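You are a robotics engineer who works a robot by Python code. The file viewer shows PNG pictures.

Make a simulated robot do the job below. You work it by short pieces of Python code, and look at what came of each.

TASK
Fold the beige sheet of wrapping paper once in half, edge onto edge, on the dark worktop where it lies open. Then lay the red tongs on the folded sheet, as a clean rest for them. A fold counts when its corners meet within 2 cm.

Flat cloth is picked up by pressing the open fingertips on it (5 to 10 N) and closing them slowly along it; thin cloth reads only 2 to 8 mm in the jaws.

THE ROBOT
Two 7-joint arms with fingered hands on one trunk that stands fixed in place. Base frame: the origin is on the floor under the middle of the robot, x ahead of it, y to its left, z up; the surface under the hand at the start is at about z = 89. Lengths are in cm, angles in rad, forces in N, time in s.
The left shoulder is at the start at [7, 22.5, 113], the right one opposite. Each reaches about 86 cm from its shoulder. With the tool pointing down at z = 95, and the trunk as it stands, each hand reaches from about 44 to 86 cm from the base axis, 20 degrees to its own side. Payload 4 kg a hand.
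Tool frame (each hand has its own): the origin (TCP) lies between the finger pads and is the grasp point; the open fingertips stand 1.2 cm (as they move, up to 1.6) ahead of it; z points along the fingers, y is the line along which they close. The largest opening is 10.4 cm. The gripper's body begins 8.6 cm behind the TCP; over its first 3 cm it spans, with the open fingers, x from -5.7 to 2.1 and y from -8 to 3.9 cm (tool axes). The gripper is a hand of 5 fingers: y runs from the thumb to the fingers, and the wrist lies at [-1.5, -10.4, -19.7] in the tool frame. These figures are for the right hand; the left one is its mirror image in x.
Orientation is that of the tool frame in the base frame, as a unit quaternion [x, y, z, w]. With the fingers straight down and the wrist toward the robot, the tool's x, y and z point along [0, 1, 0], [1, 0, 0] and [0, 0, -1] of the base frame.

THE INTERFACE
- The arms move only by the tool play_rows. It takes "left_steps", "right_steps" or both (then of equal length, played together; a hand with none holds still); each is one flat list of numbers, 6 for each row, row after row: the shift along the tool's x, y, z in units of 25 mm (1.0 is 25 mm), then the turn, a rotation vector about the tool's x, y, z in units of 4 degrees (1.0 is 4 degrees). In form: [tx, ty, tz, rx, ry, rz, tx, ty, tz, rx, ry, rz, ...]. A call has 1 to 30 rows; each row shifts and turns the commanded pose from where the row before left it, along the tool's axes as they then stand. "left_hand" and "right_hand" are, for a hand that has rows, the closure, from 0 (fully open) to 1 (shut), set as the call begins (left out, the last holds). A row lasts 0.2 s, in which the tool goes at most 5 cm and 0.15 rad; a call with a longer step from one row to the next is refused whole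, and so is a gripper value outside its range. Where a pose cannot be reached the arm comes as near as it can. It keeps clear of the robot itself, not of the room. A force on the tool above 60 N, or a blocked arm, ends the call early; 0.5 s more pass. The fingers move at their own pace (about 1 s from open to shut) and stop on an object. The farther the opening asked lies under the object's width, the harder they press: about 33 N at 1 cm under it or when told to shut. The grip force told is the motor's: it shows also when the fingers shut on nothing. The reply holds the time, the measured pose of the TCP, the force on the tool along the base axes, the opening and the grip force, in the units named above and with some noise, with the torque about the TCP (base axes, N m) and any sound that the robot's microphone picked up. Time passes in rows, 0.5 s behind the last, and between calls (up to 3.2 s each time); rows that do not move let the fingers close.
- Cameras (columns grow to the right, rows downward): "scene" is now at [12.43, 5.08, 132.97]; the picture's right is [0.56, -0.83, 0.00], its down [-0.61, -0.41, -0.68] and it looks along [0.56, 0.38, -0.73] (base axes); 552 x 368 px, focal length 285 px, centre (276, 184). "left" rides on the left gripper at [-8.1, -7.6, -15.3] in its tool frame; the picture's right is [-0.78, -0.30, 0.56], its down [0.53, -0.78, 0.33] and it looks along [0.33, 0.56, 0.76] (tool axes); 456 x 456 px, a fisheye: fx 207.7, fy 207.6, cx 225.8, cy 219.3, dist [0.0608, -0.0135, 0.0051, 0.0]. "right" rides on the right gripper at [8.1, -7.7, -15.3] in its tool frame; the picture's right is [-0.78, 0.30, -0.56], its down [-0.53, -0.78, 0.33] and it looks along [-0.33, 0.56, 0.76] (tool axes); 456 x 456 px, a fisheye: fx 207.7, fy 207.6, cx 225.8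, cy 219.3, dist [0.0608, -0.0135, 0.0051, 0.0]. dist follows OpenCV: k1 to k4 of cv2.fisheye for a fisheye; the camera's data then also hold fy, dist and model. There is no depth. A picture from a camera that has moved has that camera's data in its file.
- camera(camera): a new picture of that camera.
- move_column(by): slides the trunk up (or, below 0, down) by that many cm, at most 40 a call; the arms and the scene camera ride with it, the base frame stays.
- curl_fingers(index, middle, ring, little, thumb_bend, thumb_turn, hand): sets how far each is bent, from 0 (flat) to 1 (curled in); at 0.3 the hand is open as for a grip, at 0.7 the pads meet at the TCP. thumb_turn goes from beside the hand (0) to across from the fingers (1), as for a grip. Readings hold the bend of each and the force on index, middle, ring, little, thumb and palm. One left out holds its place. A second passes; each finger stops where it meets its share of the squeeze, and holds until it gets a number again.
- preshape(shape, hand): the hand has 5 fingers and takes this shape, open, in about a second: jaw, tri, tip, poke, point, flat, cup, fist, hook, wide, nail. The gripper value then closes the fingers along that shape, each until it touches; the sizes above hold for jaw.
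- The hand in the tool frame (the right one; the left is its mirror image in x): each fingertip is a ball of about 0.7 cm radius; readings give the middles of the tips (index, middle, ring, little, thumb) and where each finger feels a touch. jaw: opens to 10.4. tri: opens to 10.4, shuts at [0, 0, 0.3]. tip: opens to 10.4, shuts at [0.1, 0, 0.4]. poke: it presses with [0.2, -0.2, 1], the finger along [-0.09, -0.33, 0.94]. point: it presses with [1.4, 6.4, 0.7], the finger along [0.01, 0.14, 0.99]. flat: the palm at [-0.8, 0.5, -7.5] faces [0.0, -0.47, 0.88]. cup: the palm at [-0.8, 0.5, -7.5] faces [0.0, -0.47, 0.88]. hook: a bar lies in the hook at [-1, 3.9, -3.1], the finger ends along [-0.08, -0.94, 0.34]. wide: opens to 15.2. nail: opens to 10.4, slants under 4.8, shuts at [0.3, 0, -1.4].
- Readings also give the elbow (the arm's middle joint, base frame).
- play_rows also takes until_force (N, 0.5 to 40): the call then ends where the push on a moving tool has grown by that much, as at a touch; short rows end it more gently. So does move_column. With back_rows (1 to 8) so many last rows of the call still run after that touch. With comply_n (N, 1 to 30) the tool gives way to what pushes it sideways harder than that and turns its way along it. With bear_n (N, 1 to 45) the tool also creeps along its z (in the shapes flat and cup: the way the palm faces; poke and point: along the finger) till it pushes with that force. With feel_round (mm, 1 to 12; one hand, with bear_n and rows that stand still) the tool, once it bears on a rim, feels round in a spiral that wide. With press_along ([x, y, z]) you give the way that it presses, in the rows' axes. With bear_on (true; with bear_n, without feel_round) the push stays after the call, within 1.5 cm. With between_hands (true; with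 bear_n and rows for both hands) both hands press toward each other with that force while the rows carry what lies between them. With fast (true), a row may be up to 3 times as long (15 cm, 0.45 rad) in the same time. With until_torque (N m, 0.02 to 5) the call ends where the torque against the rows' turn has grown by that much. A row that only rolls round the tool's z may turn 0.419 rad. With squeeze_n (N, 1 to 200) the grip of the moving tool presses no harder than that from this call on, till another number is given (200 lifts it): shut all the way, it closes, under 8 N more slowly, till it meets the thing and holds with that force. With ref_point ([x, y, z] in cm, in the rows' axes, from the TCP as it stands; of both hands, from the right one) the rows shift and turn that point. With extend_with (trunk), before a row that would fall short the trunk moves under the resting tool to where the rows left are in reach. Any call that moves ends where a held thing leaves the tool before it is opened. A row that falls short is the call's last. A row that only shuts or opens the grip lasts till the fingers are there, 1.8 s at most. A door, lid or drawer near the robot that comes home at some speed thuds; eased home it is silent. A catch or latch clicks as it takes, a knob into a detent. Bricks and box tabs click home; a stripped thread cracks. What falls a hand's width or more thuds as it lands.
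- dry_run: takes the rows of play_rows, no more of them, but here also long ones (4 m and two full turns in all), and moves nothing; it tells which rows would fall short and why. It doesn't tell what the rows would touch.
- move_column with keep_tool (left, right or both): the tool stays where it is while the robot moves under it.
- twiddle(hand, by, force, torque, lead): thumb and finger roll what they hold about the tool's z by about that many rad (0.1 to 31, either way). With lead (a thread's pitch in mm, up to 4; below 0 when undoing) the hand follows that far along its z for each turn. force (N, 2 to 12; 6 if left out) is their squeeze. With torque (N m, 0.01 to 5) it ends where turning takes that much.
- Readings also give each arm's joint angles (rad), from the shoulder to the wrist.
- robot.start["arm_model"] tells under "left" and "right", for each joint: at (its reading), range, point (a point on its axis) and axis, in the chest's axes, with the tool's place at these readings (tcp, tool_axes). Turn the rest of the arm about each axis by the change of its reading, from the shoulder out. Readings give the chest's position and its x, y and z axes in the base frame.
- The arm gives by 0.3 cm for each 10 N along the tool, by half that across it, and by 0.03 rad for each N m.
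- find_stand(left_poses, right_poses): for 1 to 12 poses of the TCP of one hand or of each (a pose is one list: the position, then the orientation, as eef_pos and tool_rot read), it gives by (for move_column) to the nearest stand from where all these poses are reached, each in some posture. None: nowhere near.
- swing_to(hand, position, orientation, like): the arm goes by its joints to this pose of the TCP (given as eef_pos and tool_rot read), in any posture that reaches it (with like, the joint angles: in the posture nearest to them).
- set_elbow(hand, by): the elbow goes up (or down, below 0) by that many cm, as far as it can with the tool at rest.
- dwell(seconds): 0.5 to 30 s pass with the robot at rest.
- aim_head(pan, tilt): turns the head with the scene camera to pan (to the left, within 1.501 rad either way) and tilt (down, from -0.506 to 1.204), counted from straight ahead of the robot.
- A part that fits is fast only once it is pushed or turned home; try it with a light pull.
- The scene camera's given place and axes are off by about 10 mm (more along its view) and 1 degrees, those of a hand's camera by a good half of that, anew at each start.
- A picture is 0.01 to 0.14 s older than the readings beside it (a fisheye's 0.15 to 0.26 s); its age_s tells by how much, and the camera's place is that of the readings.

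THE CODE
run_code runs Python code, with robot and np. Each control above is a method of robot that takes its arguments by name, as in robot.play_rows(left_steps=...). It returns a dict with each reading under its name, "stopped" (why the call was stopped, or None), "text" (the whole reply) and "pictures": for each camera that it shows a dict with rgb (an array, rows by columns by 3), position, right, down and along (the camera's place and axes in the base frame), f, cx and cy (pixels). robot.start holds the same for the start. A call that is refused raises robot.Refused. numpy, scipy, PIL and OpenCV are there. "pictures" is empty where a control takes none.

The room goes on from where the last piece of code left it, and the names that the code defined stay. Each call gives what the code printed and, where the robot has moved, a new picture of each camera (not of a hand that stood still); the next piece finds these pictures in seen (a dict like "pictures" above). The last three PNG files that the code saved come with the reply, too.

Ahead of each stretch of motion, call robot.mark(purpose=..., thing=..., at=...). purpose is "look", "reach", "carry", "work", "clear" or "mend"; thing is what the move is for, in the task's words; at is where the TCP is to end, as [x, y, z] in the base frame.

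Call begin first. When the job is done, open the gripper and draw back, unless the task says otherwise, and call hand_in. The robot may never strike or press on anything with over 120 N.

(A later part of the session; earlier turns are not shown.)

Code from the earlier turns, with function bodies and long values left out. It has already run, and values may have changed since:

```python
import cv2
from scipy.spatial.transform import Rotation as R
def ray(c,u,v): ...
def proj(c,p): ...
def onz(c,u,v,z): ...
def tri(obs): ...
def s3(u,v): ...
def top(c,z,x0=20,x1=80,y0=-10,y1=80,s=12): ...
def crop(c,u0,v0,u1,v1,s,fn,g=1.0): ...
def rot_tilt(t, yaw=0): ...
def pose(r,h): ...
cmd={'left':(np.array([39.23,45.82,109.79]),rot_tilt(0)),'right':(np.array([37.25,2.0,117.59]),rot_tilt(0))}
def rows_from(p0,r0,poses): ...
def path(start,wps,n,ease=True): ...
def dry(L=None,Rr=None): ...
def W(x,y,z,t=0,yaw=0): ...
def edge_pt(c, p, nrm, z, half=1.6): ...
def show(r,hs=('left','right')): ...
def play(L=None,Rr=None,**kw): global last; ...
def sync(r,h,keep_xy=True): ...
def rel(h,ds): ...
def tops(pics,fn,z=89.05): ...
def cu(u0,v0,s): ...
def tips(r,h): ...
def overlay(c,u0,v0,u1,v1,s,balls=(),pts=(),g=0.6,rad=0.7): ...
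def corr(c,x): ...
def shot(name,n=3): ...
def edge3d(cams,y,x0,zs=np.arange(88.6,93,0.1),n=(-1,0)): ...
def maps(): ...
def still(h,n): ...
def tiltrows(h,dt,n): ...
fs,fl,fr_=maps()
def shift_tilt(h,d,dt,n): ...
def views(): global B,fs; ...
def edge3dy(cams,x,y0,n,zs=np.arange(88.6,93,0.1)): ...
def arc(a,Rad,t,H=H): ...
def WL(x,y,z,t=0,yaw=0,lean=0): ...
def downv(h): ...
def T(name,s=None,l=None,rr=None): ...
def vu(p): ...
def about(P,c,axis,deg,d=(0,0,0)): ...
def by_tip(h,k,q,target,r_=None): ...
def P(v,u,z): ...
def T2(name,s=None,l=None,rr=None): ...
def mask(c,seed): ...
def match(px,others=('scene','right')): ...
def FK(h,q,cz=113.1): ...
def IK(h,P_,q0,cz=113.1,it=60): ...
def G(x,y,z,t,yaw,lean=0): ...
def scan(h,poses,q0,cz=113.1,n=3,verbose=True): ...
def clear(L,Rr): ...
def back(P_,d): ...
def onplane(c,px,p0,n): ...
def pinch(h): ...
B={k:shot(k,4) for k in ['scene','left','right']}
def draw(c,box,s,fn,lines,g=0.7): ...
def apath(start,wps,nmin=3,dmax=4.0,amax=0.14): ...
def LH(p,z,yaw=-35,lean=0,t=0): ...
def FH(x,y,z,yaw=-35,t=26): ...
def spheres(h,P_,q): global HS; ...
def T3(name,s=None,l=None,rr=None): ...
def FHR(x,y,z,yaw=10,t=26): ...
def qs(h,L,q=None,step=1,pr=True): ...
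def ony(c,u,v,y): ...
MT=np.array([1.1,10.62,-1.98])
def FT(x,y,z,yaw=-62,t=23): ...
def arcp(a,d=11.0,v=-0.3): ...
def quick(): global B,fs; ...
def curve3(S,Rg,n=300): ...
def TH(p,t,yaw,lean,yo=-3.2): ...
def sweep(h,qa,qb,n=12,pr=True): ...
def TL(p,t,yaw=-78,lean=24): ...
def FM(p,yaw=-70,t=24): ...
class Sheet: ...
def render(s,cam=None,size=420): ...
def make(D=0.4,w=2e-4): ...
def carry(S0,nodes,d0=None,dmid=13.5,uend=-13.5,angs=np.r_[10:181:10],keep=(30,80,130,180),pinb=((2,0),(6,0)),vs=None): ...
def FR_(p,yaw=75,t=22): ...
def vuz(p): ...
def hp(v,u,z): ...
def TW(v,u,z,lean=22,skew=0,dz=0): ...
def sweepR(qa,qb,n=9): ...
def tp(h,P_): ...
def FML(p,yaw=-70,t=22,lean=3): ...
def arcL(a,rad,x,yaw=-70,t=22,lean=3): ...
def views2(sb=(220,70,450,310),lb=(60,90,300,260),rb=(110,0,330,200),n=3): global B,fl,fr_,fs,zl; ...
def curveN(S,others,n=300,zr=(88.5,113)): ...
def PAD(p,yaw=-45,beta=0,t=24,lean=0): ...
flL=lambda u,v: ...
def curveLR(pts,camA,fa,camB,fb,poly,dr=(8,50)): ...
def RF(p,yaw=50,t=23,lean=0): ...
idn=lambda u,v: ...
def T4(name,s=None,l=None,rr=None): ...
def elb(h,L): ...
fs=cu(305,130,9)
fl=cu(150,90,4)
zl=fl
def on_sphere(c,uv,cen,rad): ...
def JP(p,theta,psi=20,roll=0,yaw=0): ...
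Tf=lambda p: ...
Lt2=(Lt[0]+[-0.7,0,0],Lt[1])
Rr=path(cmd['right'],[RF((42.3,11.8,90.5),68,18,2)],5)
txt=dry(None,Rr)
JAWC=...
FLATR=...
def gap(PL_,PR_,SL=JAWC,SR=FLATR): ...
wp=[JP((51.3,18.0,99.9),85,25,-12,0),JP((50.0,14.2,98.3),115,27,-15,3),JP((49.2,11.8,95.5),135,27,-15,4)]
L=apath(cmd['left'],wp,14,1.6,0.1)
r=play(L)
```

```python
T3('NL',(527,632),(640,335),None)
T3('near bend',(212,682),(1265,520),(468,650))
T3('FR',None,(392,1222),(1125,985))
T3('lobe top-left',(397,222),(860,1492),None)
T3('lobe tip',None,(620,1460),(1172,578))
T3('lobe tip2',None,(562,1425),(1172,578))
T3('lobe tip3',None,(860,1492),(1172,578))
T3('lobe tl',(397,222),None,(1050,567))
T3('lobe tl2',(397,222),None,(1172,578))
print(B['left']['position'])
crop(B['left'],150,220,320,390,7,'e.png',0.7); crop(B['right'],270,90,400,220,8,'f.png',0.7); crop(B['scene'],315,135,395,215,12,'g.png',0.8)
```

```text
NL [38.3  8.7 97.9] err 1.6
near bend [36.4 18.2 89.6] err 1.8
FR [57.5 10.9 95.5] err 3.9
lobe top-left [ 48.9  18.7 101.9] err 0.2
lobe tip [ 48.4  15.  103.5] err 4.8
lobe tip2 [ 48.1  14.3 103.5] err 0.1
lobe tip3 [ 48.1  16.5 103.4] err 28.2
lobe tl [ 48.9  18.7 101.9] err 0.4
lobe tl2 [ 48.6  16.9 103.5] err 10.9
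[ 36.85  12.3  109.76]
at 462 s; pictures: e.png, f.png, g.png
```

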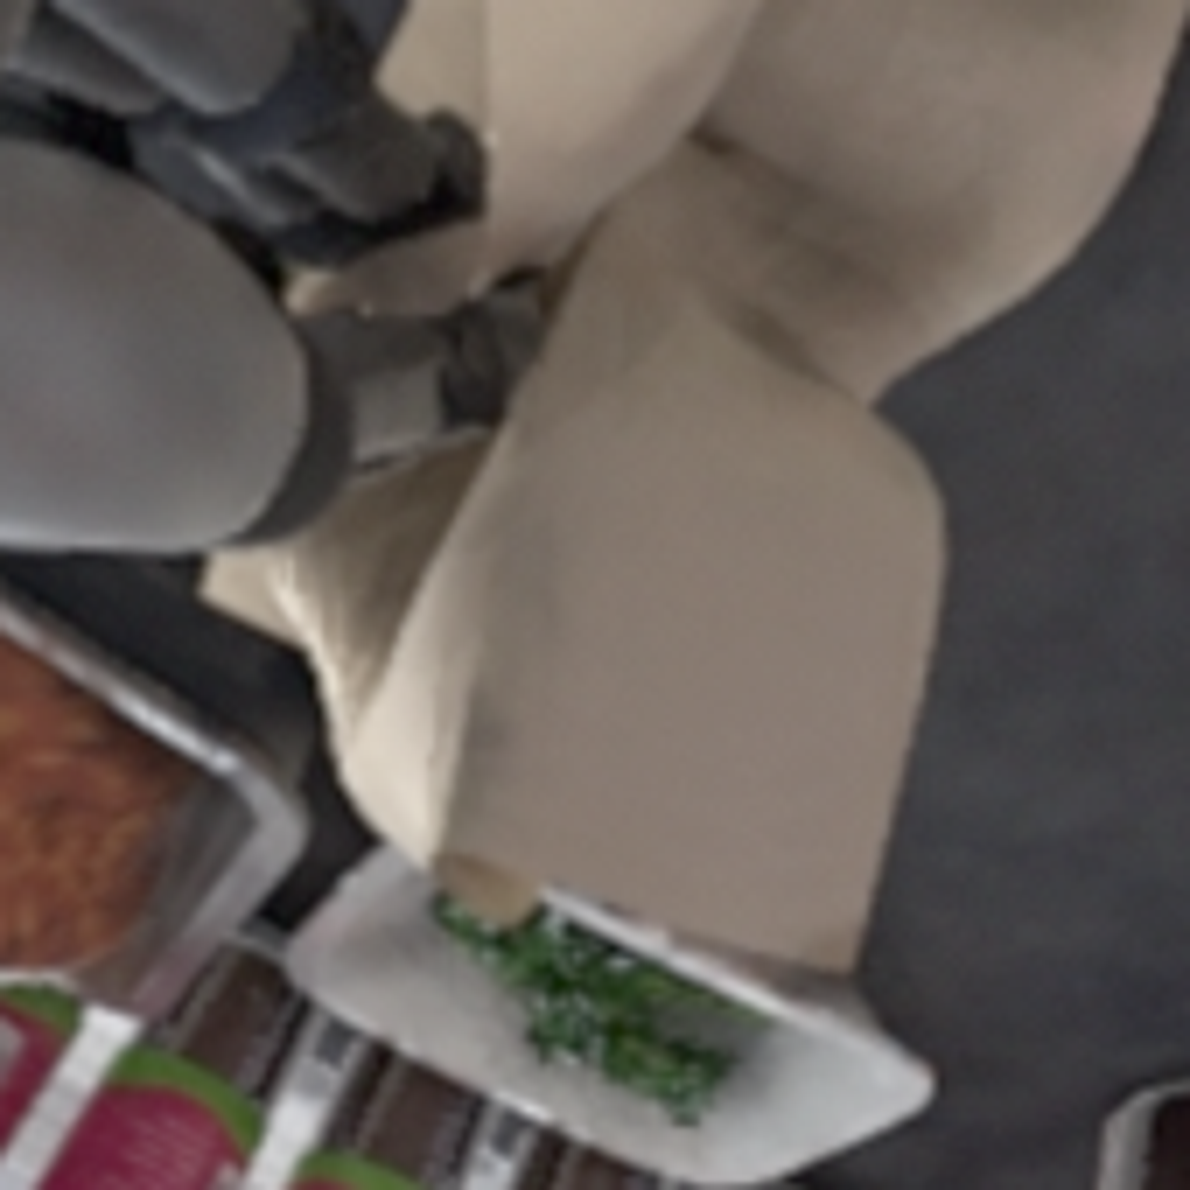

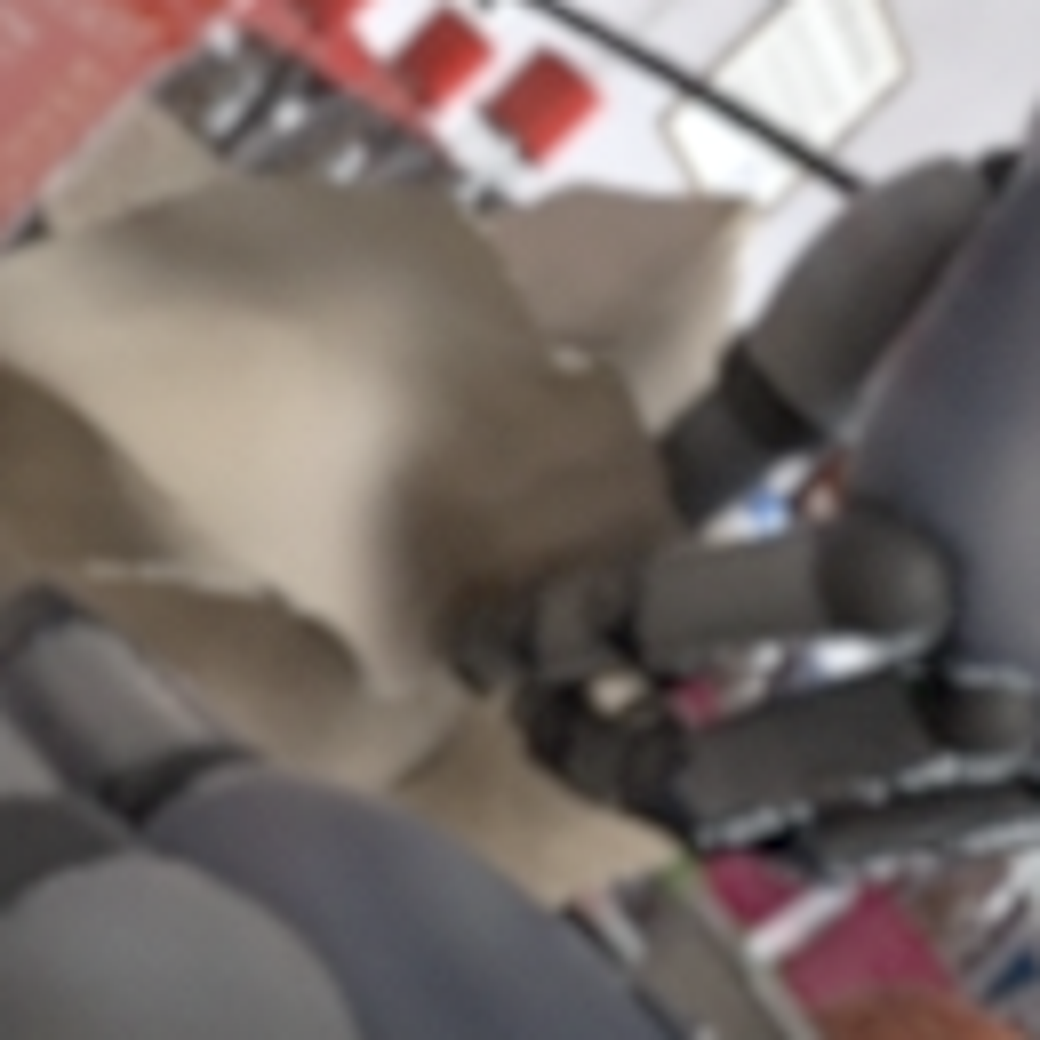

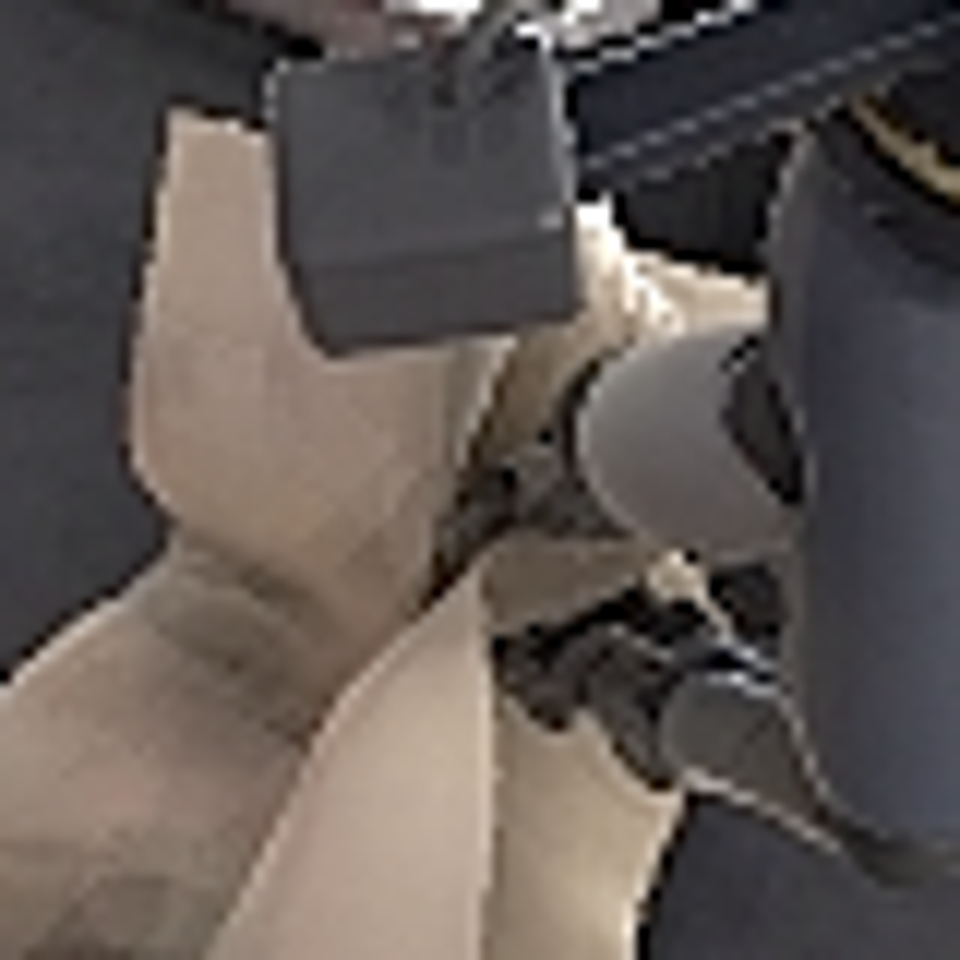

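```python
from PIL import Image
ps={c:robot.camera(camera=c)['pictures'][c] for c in ['scene','left','right']}
for c,n in zip(['scene','left','right'],['a','b','c']):
    im=Image.fromarray(ps[c]['rgb']); im=im.resize((im.width*2,im.height*2),Image.LANCZOS); im.save(n+'.png')
```

```text
at 462 s; pictures: a.png, b.png, c.png
```

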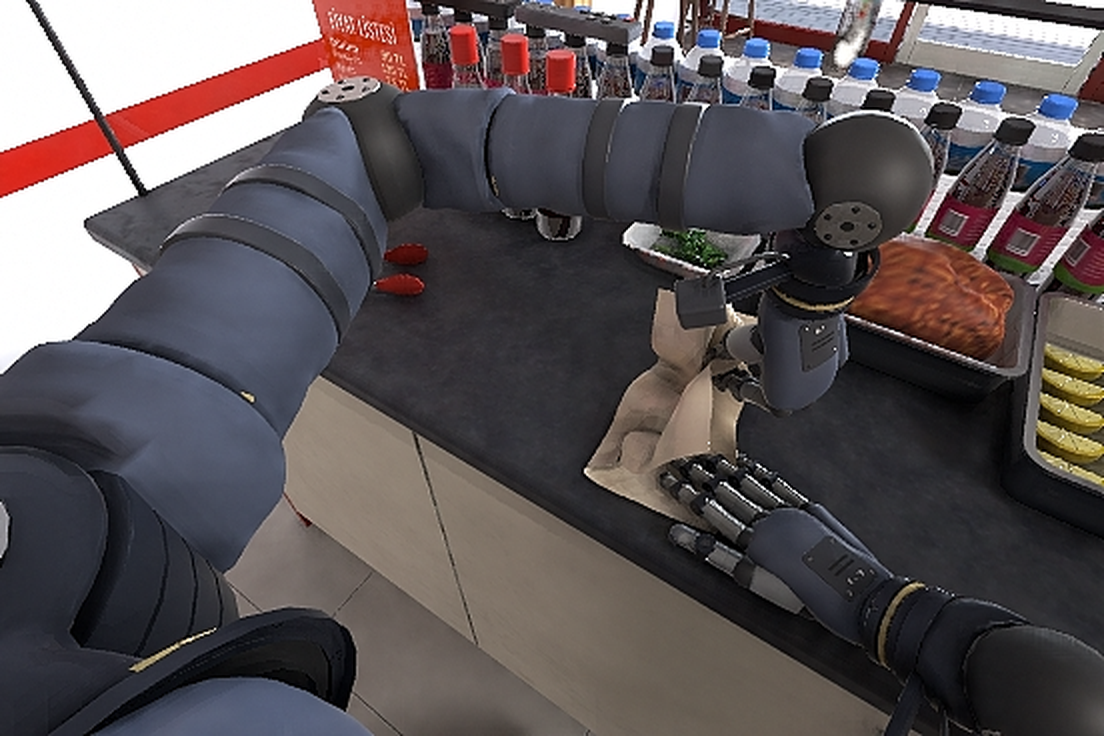

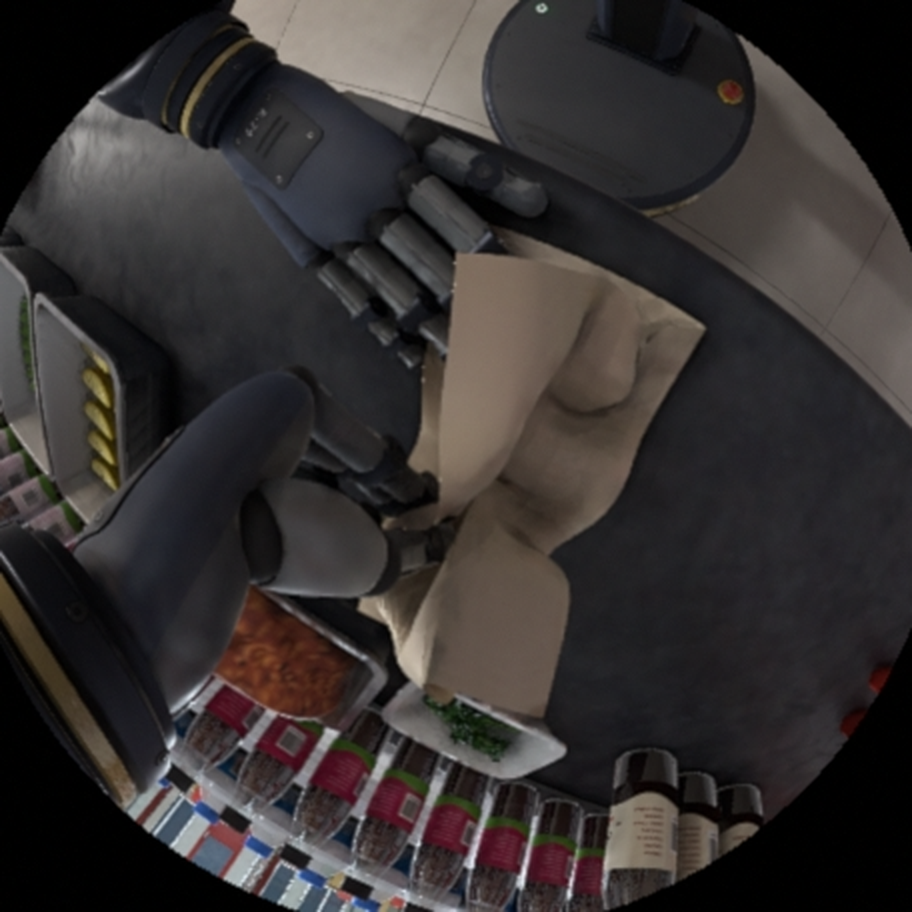

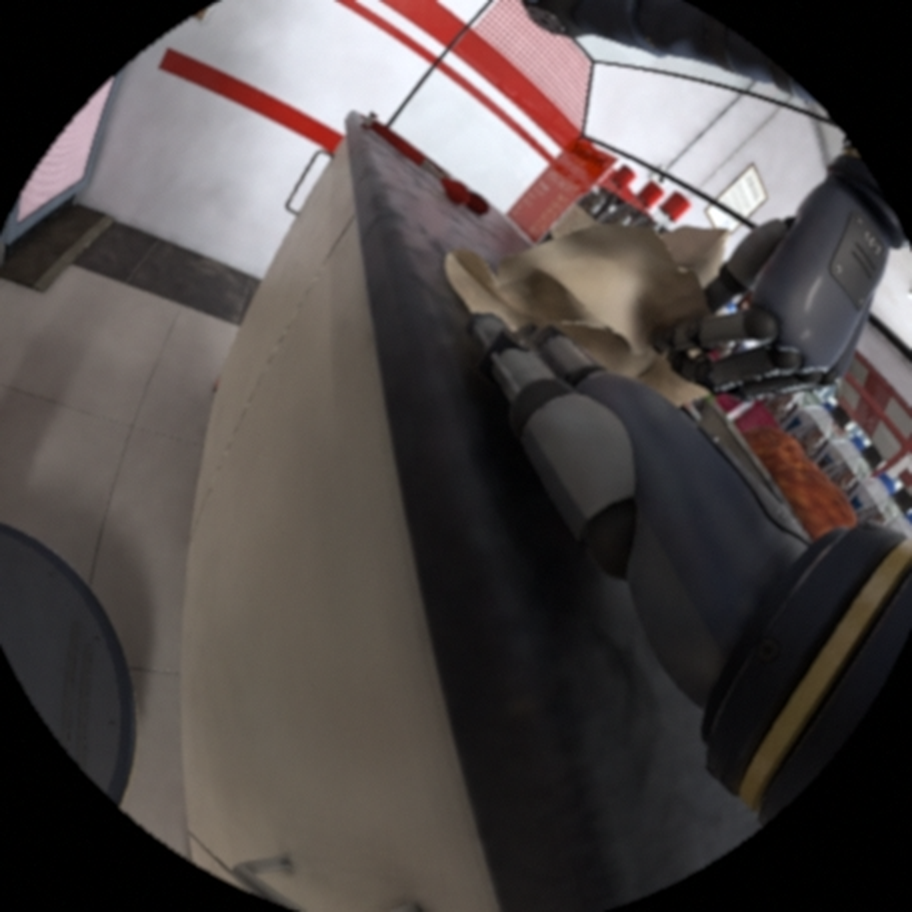

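```python
views2(sb=(270,120,440,280),lb=(150,95,370,375),rb=(205,80,420,220))
print(r['left_fingertips']); print(tips(r,'left')); print(tips(r,'right'))
print(r['text'])
for k in B: print(k, B[k]['position'])
```

```text
[[-0.45, 0.49, 0.5], [0.96, 0.36, 0.58], [2.82, 0.13, 0.04], [4.28, 0.17, -1.16], [0.05, -0.84, 0.42]]
[[48.42 11.79 95.04]
 [49.74 11.32 95.29]
 [51.23 10.38 96.11]
 [52.04  9.03 97.16]
 [49.12 12.46 96.08]]
[[39.49 11.53 89.7 ]
 [42.01 11.75 89.77]
 [43.75  9.97 89.71]
 [44.87  6.85 89.94]
 [35.22  8.43 90.53]]
t: 461.4
left_eef_pos: [48.73, 11.65, 95.8]
left_tool_rot: [0.908, -0.177, 0.152, -0.348]
left_contact_force: [1.2, -1.4, 1.9]
left_moment: [0.0, 0.0, -0.05]
left_grip_width: 0.01
left_grasp_force: 11.8
left_shape: jaw
left_bend: [0.67, 0.7, 0.72, 0.72, 0.7, 1.0]
left_finger forces: [0.0, 0.0, 0.1, 0.1, 0.0, 0.1]
left_fingertips: [[-0.45, 0.49, 0.5], [0.96, 0.36, 0.58], [2.82, 0.13, 0.04], [4.28, 0.17, -1.16], [0.05, -0.84, 0.42]]
left_joint angles: [1.576, 0.513, -1.471, 1.885, 1.412, -1.667, -0.654]
left_elbow: [36.71, 37.1, 114.33]
right_eef_pos: [37.52, 3.64, 83.95]
right_tool_rot: [0.189, 0.964, 0.186, 0.028]
right_contact_force: [0.8, -0.4, 18.9]
right_still pressing with: 18
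right_moment: [1.44, -0.81, 0.01]
right_grip_width: 9.57
right_grasp_force: 0.0
right_shape: flat
right_bend: [0.01, 0.0, 0.0, 0.0, 0.32, 0.0]
right_finger forces: [0.1, 0.5, 0.0, 0.0, 0.0, 0.0]
right_fingertips: [[1.22, 9.6, -2.35], [-1.03, 10.71, -2.03], [-3.31, 9.77, -2.38], [-5.51, 7.57, -3.54], [4.03, 5.73, -4.73]]
right_touch: [-, [-1.0, 10.42, -1.33], -, -, -]
right_joint angles: [0.771, 0.717, -1.283, 2.234, -2.449, 0.703, -2.829]
right_elbow: [25.58, -42.63, 95.48]
left joints allow a turn about the tool's z of: [2.618, -1.745]
trunk travel left (down, up): [-63.7, 30.3]
chest position: [-0.04, -0.11, 113.76]
chest axes: [[1.0, -0.0002, 0.0013], [0.0002, 1.0, 0.0008], [-0.0013, -0.0008, 1.0]]
head pan, tilt: [0.599, 0.826]
scene [ 11.54   4.9  133.47]
left [ 36.85  12.3  109.76]
right [25.38 -4.91 95.44]
at 462 s; pictures: a.png, b.png, c.png
```

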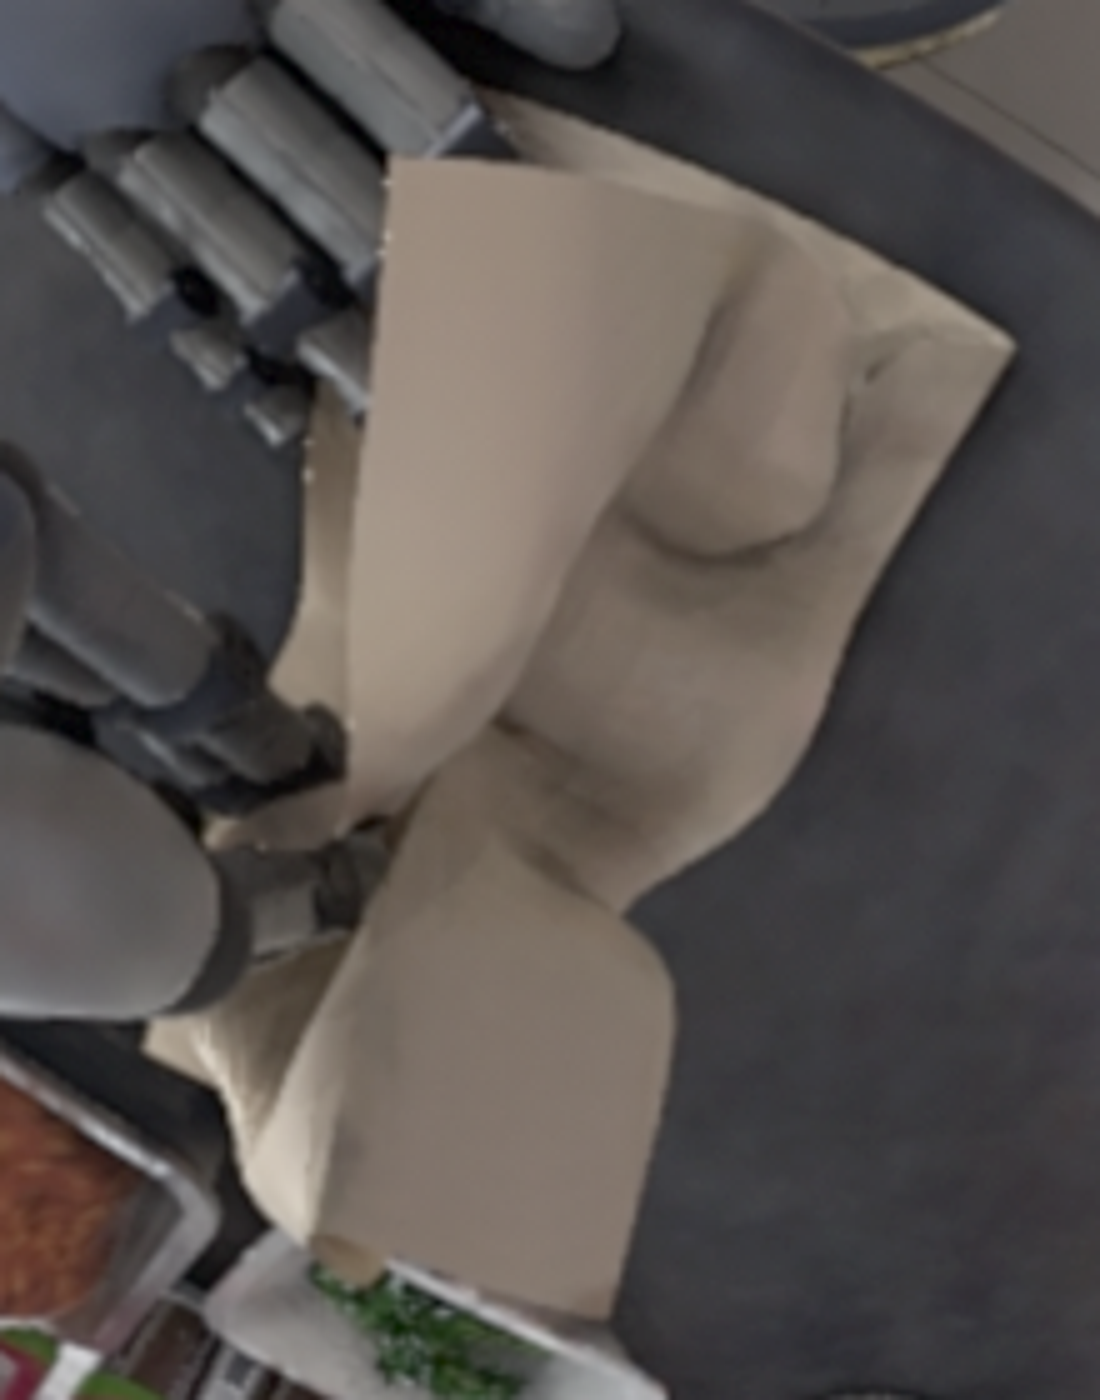

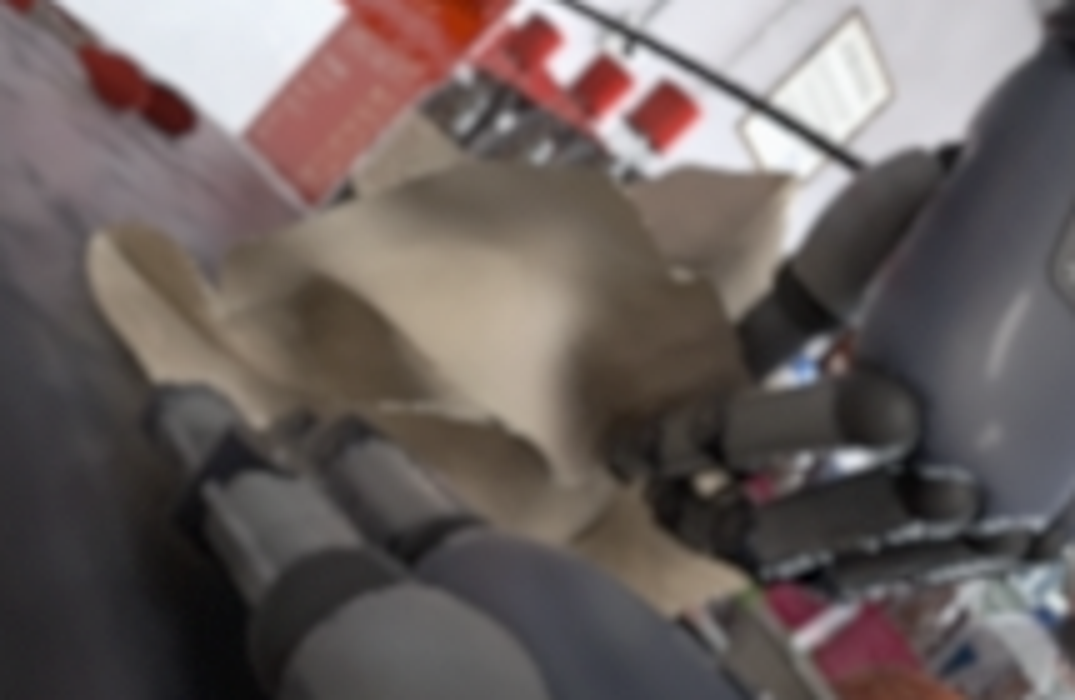

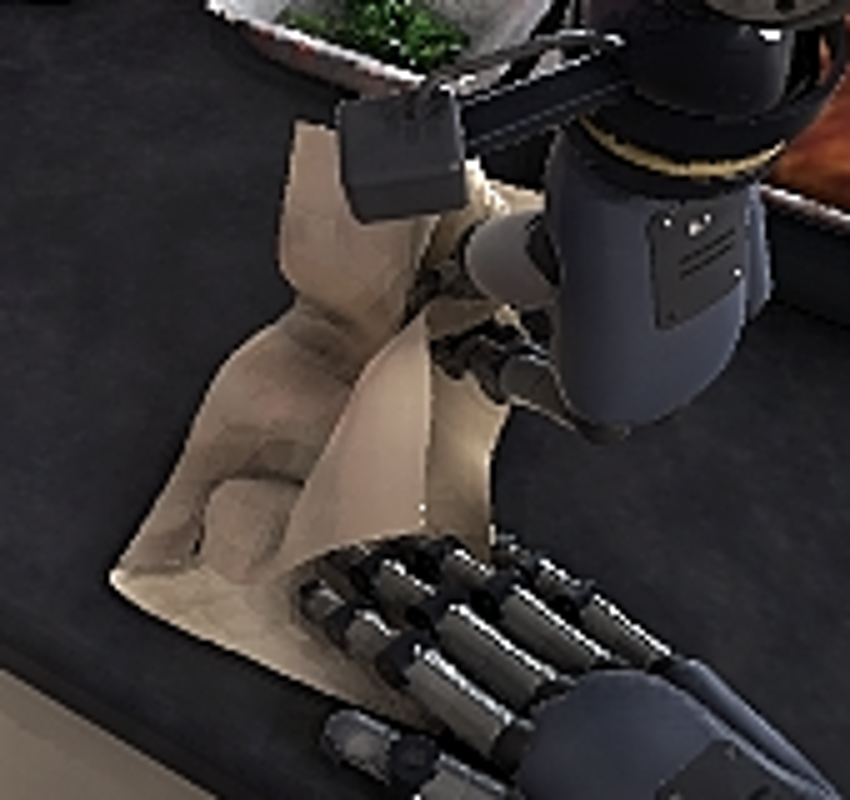

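```python
def unJP(P):
    from scipy.optimize import least_squares
    f=lambda v:(JP(P[0],v[0],v[1],v[2],0)[1]*P[1].inv()).as_rotvec()
    s=least_squares(f,[90,20,0]); return np.round(s.x,1)
for k,v in list(globals().items()):
    if isinstance(v,tuple) and len(v)==2 and isinstance(v[0],np.ndarray) and isinstance(v[1],R) and v[0].shape==(3,) and v[0][2]>94:
        print(k,np.round(v[0],1),unJP(v))
print(unJP(cmd['left']))
print(JAWC.shape,FLATR.shape,MT)
```

```text
R2 [49.5  2.5 97. ] [ 90.  30. 100.]
R1 [48.5 16.6 94.2] [95.7 26.3 96. ]
GL [54.7 23.5 94.2] [116.4  20.7 -18.1]
Up [45.4 -0.7 98.6] [104.    9.9 132.4]
Tg [48.5 23.3 95.3] [57.6 26.  50.3]
U2 [ 48.5   9.  102. ] [92.5 22.5 90. ]
Pre [ 49.1  11.9 108.4] [97.9  3.  16.5]
Gp [49.6 12.7 98.9] [97.9  3.  16.5]
mid [ 44.5  32.  102.5] [83.8  6.4 21.5]
Lt [ 53.   20.8 100. ] [ 60.7  13.1 -22.6]
Lt2 [ 52.3  20.8 100. ] [ 60.7  13.1 -22.6]
[134.3  24.1 -12.2]
(19, 4) (22, 4) [ 1.1  10.62 -1.98]
at 462 s; pictures: none, as the robot has not moved
```

```python
robot.mark(purpose='mend',thing='beige sheet of wrapping paper',at=[52.3,20.8,100])
L=apath(cmd['left'],[JP((50.5,14.4,98.3),115,25,-15,3),JP((51.8,18,99.9),85,20,-17,0),Lt2],nmin=10)
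d=dry(L); print(len(L),d[:200]); clear(L,None)
if 'short' not in d:
    r=play(L); show(r)
    views2(sb=(250,90,440,280),lb=(60,60,400,400),rb=(180,50,420,220))
```

```text
13 every row is in reach
left fingertips at the last pose, as now bent (base frame): [[51.6, 20.3, 99.6], [53.0, 20.0, 100.0], [54.7, 20.2, 101.1], [55.7, 20.4, 102.6], [52.7, 21.3, 99.3]]
gap between the arms: [5.9, 6.8, 7.9, 9.3, 10.7, 11.6, 12.4, 13.2, 13.8, 14.4, 14.8, 15.2, 15.5] 
lowest non-tip part: 87.0
t 465.4 stopped None
left pos [52.24 20.79 99.92] cmd [52.28 20.84 99.97] roterr deg [-0.44  0.17 -0.39] F [-0.9, -0.7, -1.0] M [0.02, 0.04, -0.01] w 0.01 gf 12.0
   ff [0.0, 0.0, 0.0, 0.0, 0.1, 0.0] tips [[-0.45, 0.49, 0.5], [1.01, 0.26, 0.5], [2.73, 0.0, -0.03], [4.28, 0.17, -1.16], [0.01, -0.9, 0.28]] elbow [24.36, 49.17, 105.71]
right pos [37.53  3.66 83.96] cmd [37.57  3.56 83.8 ] roterr deg [ 2.97 -2.45 -0.23] F [0.6, -1.1, 19.1] M [1.42, -0.91, -0.02] w 9.57 gf 0.1
   ff [0.0, 0.6, 0.1, 0.1, 0.0, 0.0] tips [[1.22, 9.6, -2.35], [-0.95, 10.65, -1.88], [-3.3, 9.69, -2.42], [-5.51, 7.57, -3.54], [4.03, 5.73, -4.73]] elbow [25.58, -42.63, 95.48]
at 466 s; pictures: scene, left, a.png, b.png, c.png
```

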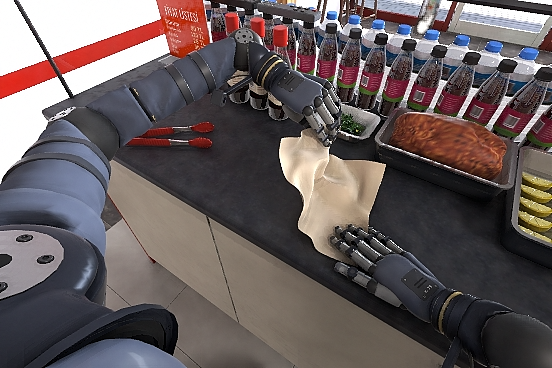

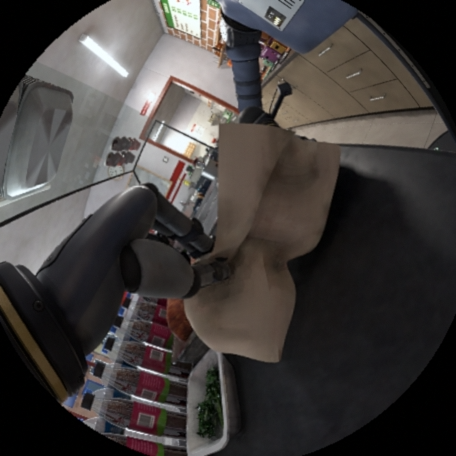

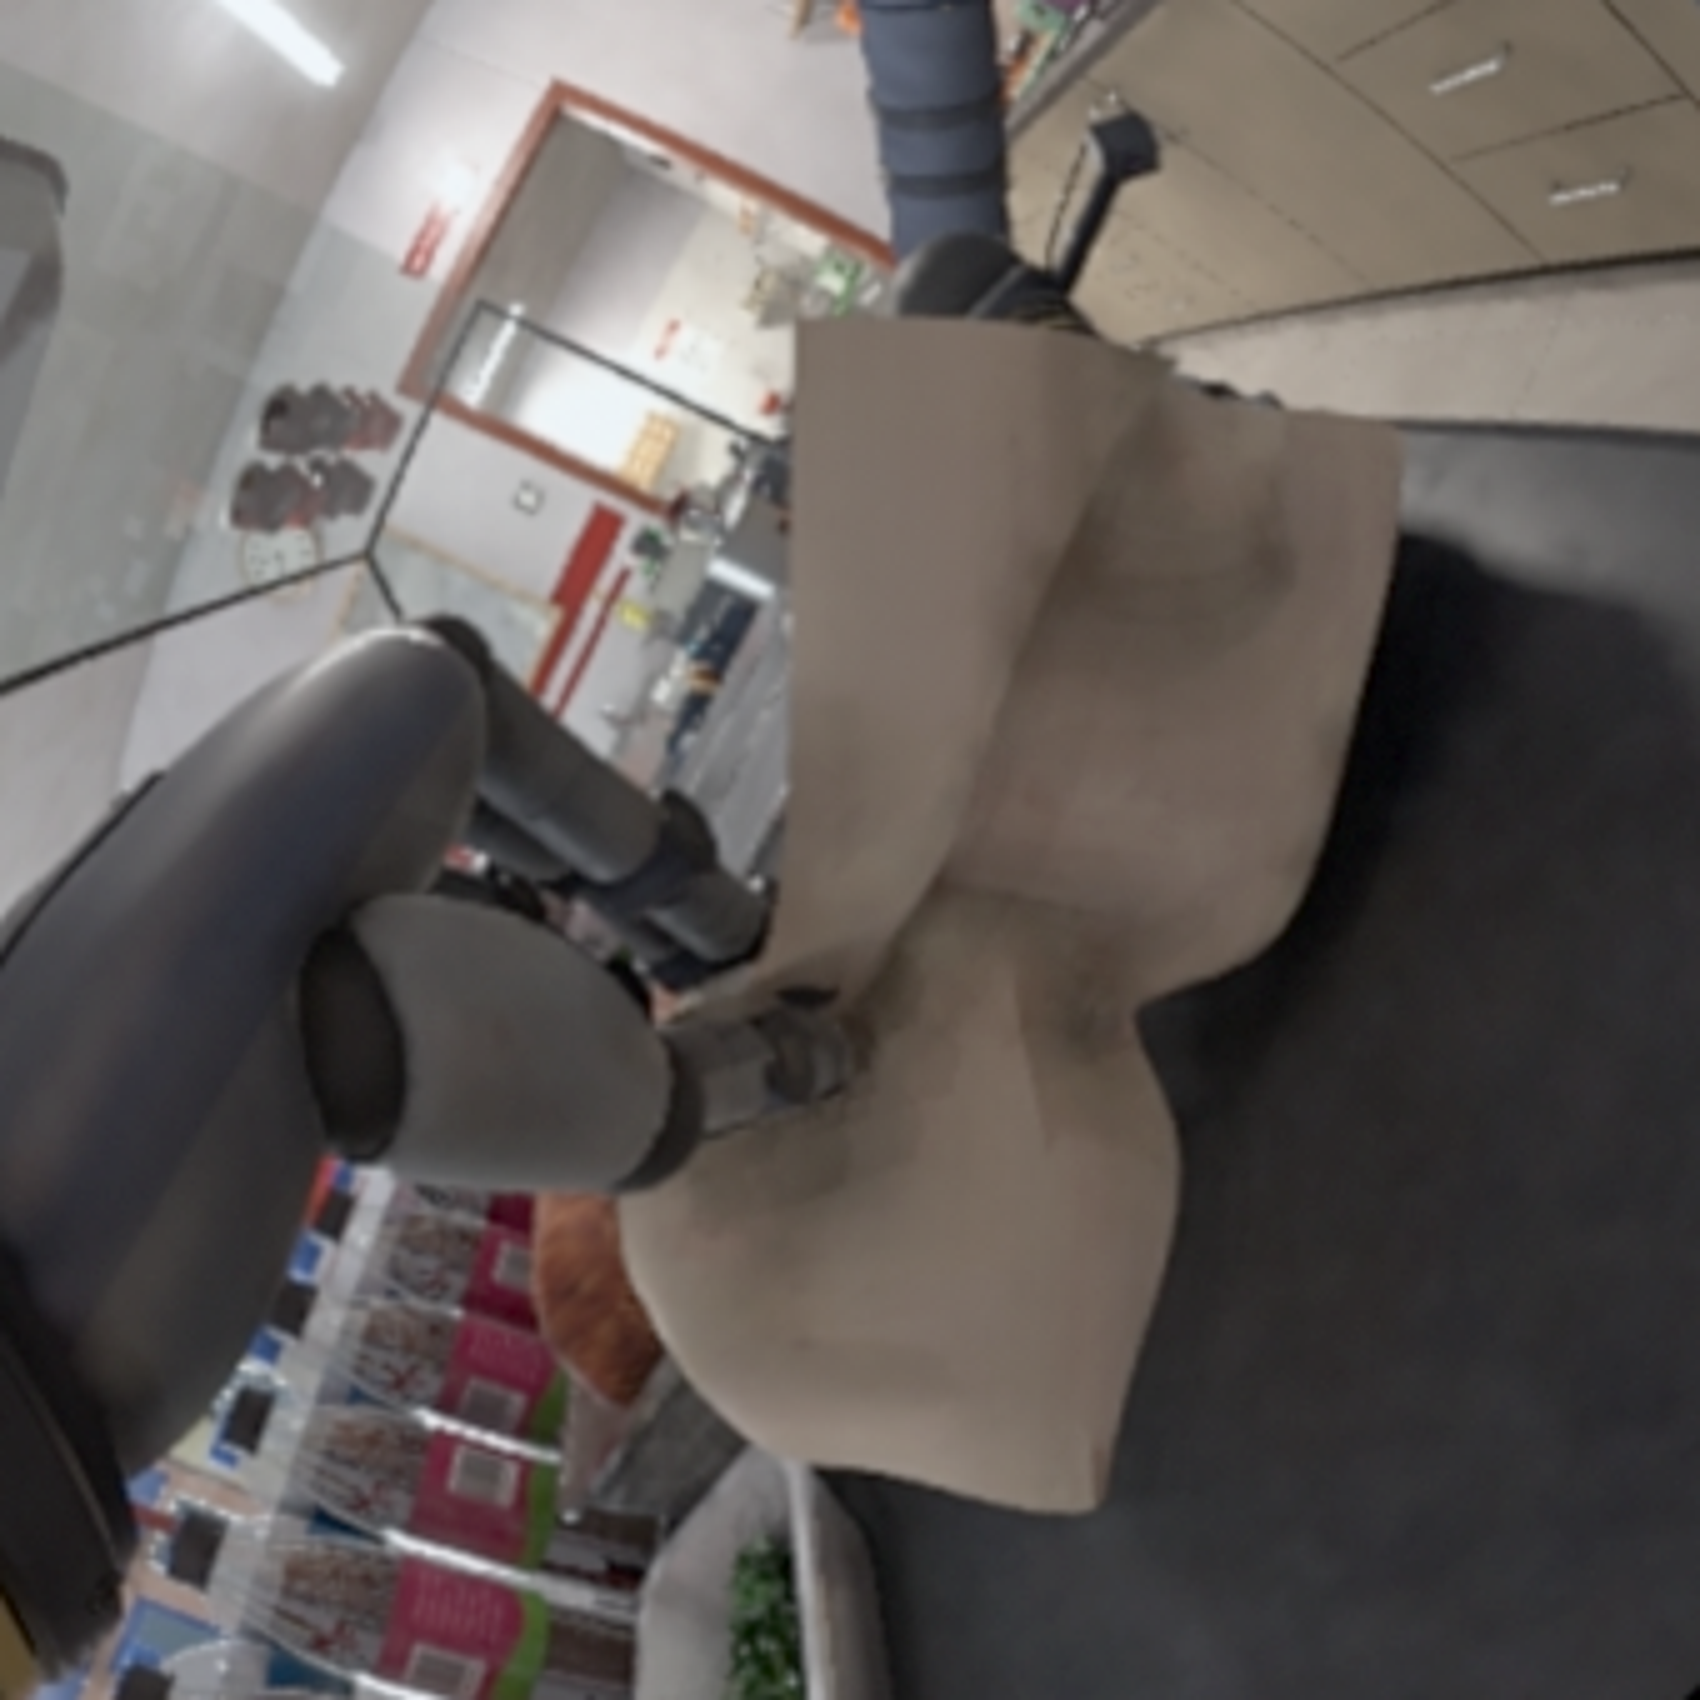

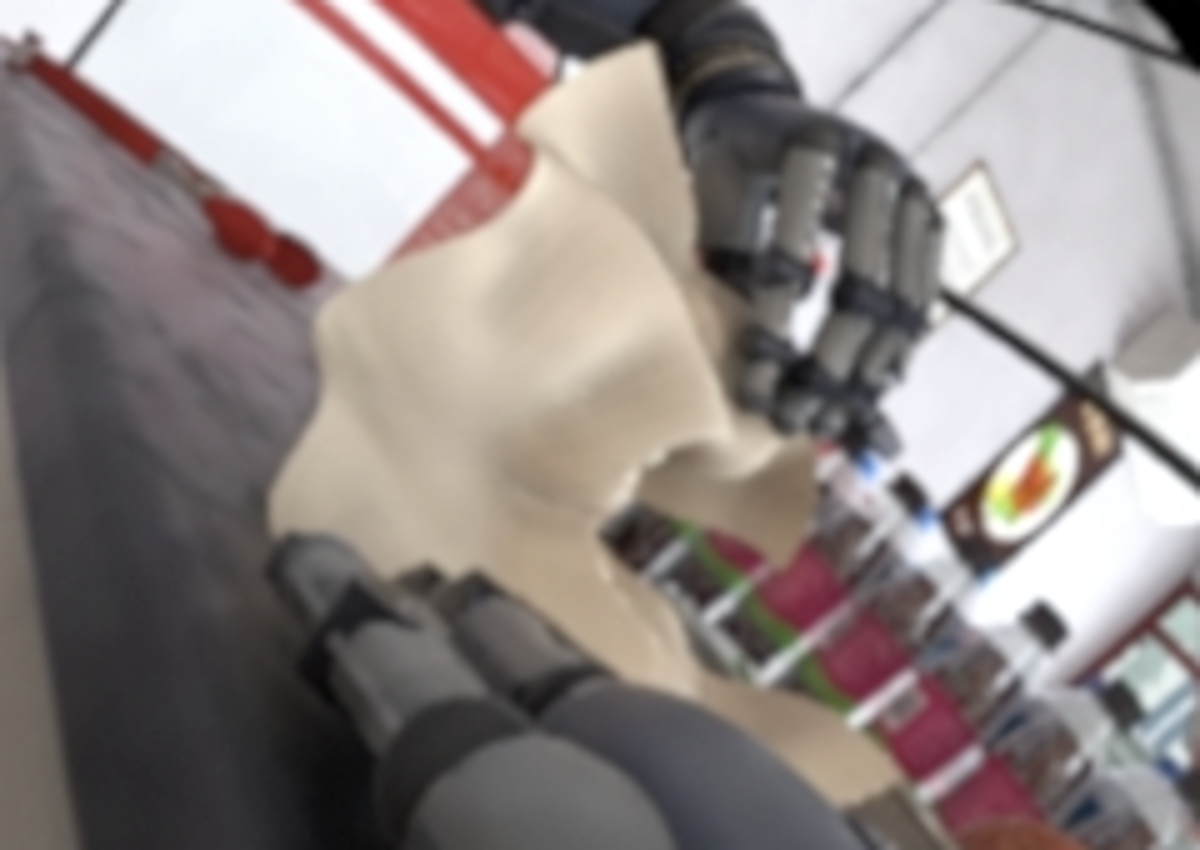

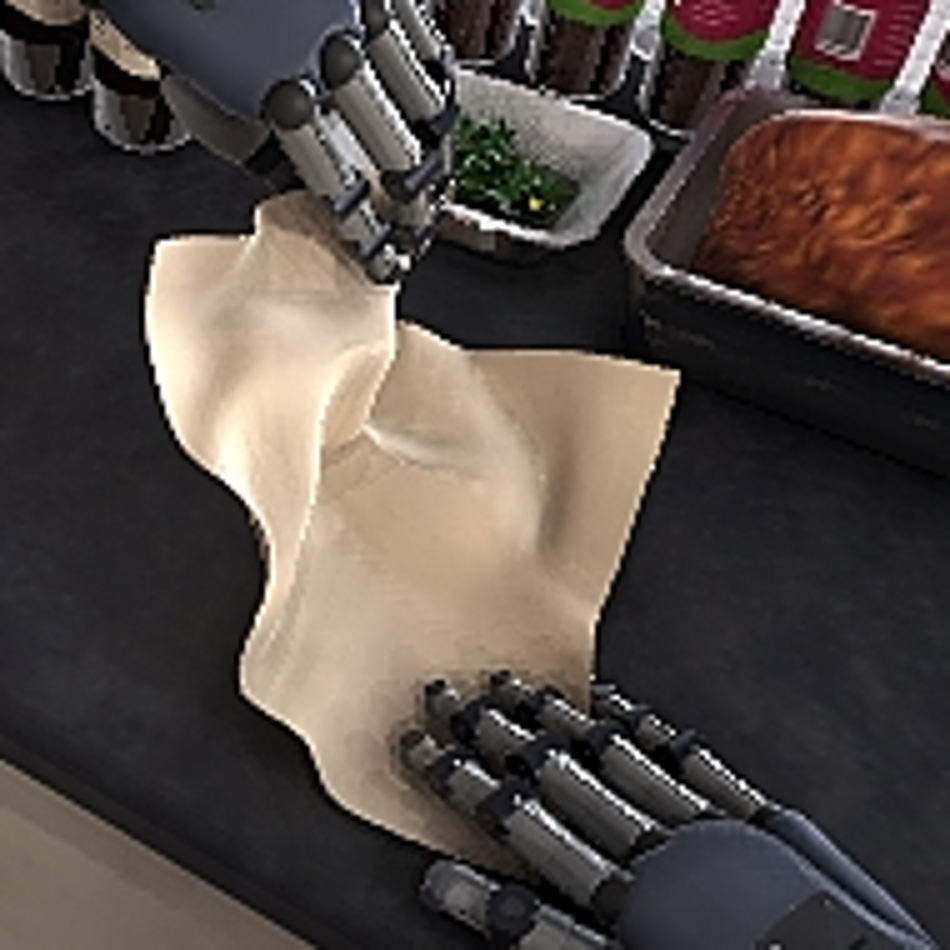

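```python
def pj(p):
    s=proj(B['scene'],p); l=proj(B['left'],p); q=proj(B['right'],p)
    o=[]
    for uv,f in [(s,fs),(l,zl),(q,fr_)]:
        a=np.array(f(0,0)); o.append(np.round((uv-a)*5).astype(int).tolist())
    return o
for k in B: print(k, B[k]['position'])
NL=T3('NL',l=(795,320),rr=(650,45)); print(pj(NL))
p=T3('nearfold',l=(1400,428),rr=(322,310)); print(pj(p))
p=T3('A',s=(157,243),l=(1100,1510)); print(pj(p))
p=T3('FR',s=(680,372),rr=(900,780)); print(pj(p))
p=T3('FL?',s=(400,322),rr=(785,570)); print(pj(p))
p=T3('FL?',s=(395,290),rr=(785,570)); print(pj(p))
print(pj(np.array([52.2,20.8,99.9])))
p=T3('z',l=(1170,360),rr=(530,170)); print(pj(p))
```

```text
scene [ 11.53   4.92 133.55]
left [ 44.28  36.72 104.85]
right [25.29 -4.84 95.58]
NL [ 42.5  24.5 105. ] err 2.9
[[159, 241], [788, 306], [649, 51]]
nearfold [36.8 17.4 93.2] err 0.6
[[239, 676], [1403, 426], [325, 312]]
A [51.9 30.4 96.5] err 3.2
[[159, 239], [1116, 1506], [549, 342]]
FR [57.4  9.6 95.2] err 0.2
[[681, 372], [820, 1006], [899, 779]]
FL? [54.6 18.6 96.2] err 9.0
[[444, 311], [879, 1097], [740, 543]]
FL? [56.1 19.7 96.3] err 8.3
[[436, 279], [847, 1180], [743, 546]]
[[379, 249], [780, 1000], [753, 398]]
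z [39.1 18.9 98.9] err 0.6
[[245, 503], [1167, 360], [528, 170]]
at 466 s; pictures: none, as the robot has not moved
```

```python
p=T3('FL?',l=(1100,1510),rr=(785,570)); print(pj(p))
for rr in [(815,470),(700,440),(600,535),(680,620),(640,470)]:
    p=T3('x',l=(1100,1510),rr=rr); print(rr,pj(p))
# epipolar lines of left-picture points in the right and scene crops
im=cv2.imread('b.png'); ims=cv2.imread('c.png')
cols=[(0,0,255),(0,255,0),(255,0,0),(0,255,255),(255,0,255)]
for (u,v),c in zip([(1100,1510),(1180,1200),(1135,1010),(780,1450),(1290,920)],cols):
    o=B['left']['position']; d=ray(B['left'],*zl(u,v))
    d=d[1] if isinstance(d,tuple) else d
    d=d/np.linalg.norm(d)
    for t in np.arange(10,32,1.0):
        p=o+d*t; s,l,q=pj(p)
        cv2.circle(im,tuple(q),3 if t%5 else 6,c,-1); cv2.circle(ims,tuple(s),3 if t%5 else 6,c,-1)
    print((u,v),[np.round(o+d*t,1).tolist() for t in (15,20,25,30)])
cv2.imwrite('b2.png',im); cv2.imwrite('c2.png',ims)
```

```text
FL? [59.3 23.4 93.7] err 39.8
[[381, 256], [901, 1438], [680, 572]]
x [57.1 24.9 96.7] err 53.9
(815, 470) [[335, 215], [831, 1399], [690, 474]]
x [55.8 26.9 95.9] err 34.0
(700, 440) [[276, 231], [930, 1462], [632, 444]]
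x [57.  26.3 91.9] err 5.8
(600, 535) [[297, 291], [1071, 1506], [587, 536]]
x [59.9 23.7 90.8] err 18.8
(680, 620) [[373, 297], [1006, 1488], [630, 622]]
x [55.9 27.1 94.3] err 17.8
(640, 470) [[272, 257], [1011, 1491], [604, 473]]
(1100, 1510) [[53.2, 29.4, 95.3], [56.2, 27.0, 92.1], [59.2, 24.5, 88.9], [62.2, 22.1, 85.8]]
(1180, 1200) [[49.9, 26.6, 95.3], [51.8, 23.3, 92.1], [53.7, 19.9, 88.9], [55.6, 16.5, 85.8]]
(1135, 1010) [[48.3, 24.9, 96.6], [49.6, 20.9, 93.8], [51.0, 17.0, 91.0], [52.3, 13.0, 88.3]]
(780, 1450) [[55.0, 28.0, 99.0], [58.5, 25.1, 97.0], [62.1, 22.2, 95.0], [65.6, 19.3, 93.1]]
(1290, 920) [[46.1, 25.2, 95.4], [46.7, 21.3, 92.3], [47.3, 17.5, 89.1], [47.9, 13.7, 86.0]]
at 466 s; pictures: b2.png, c2.png
```

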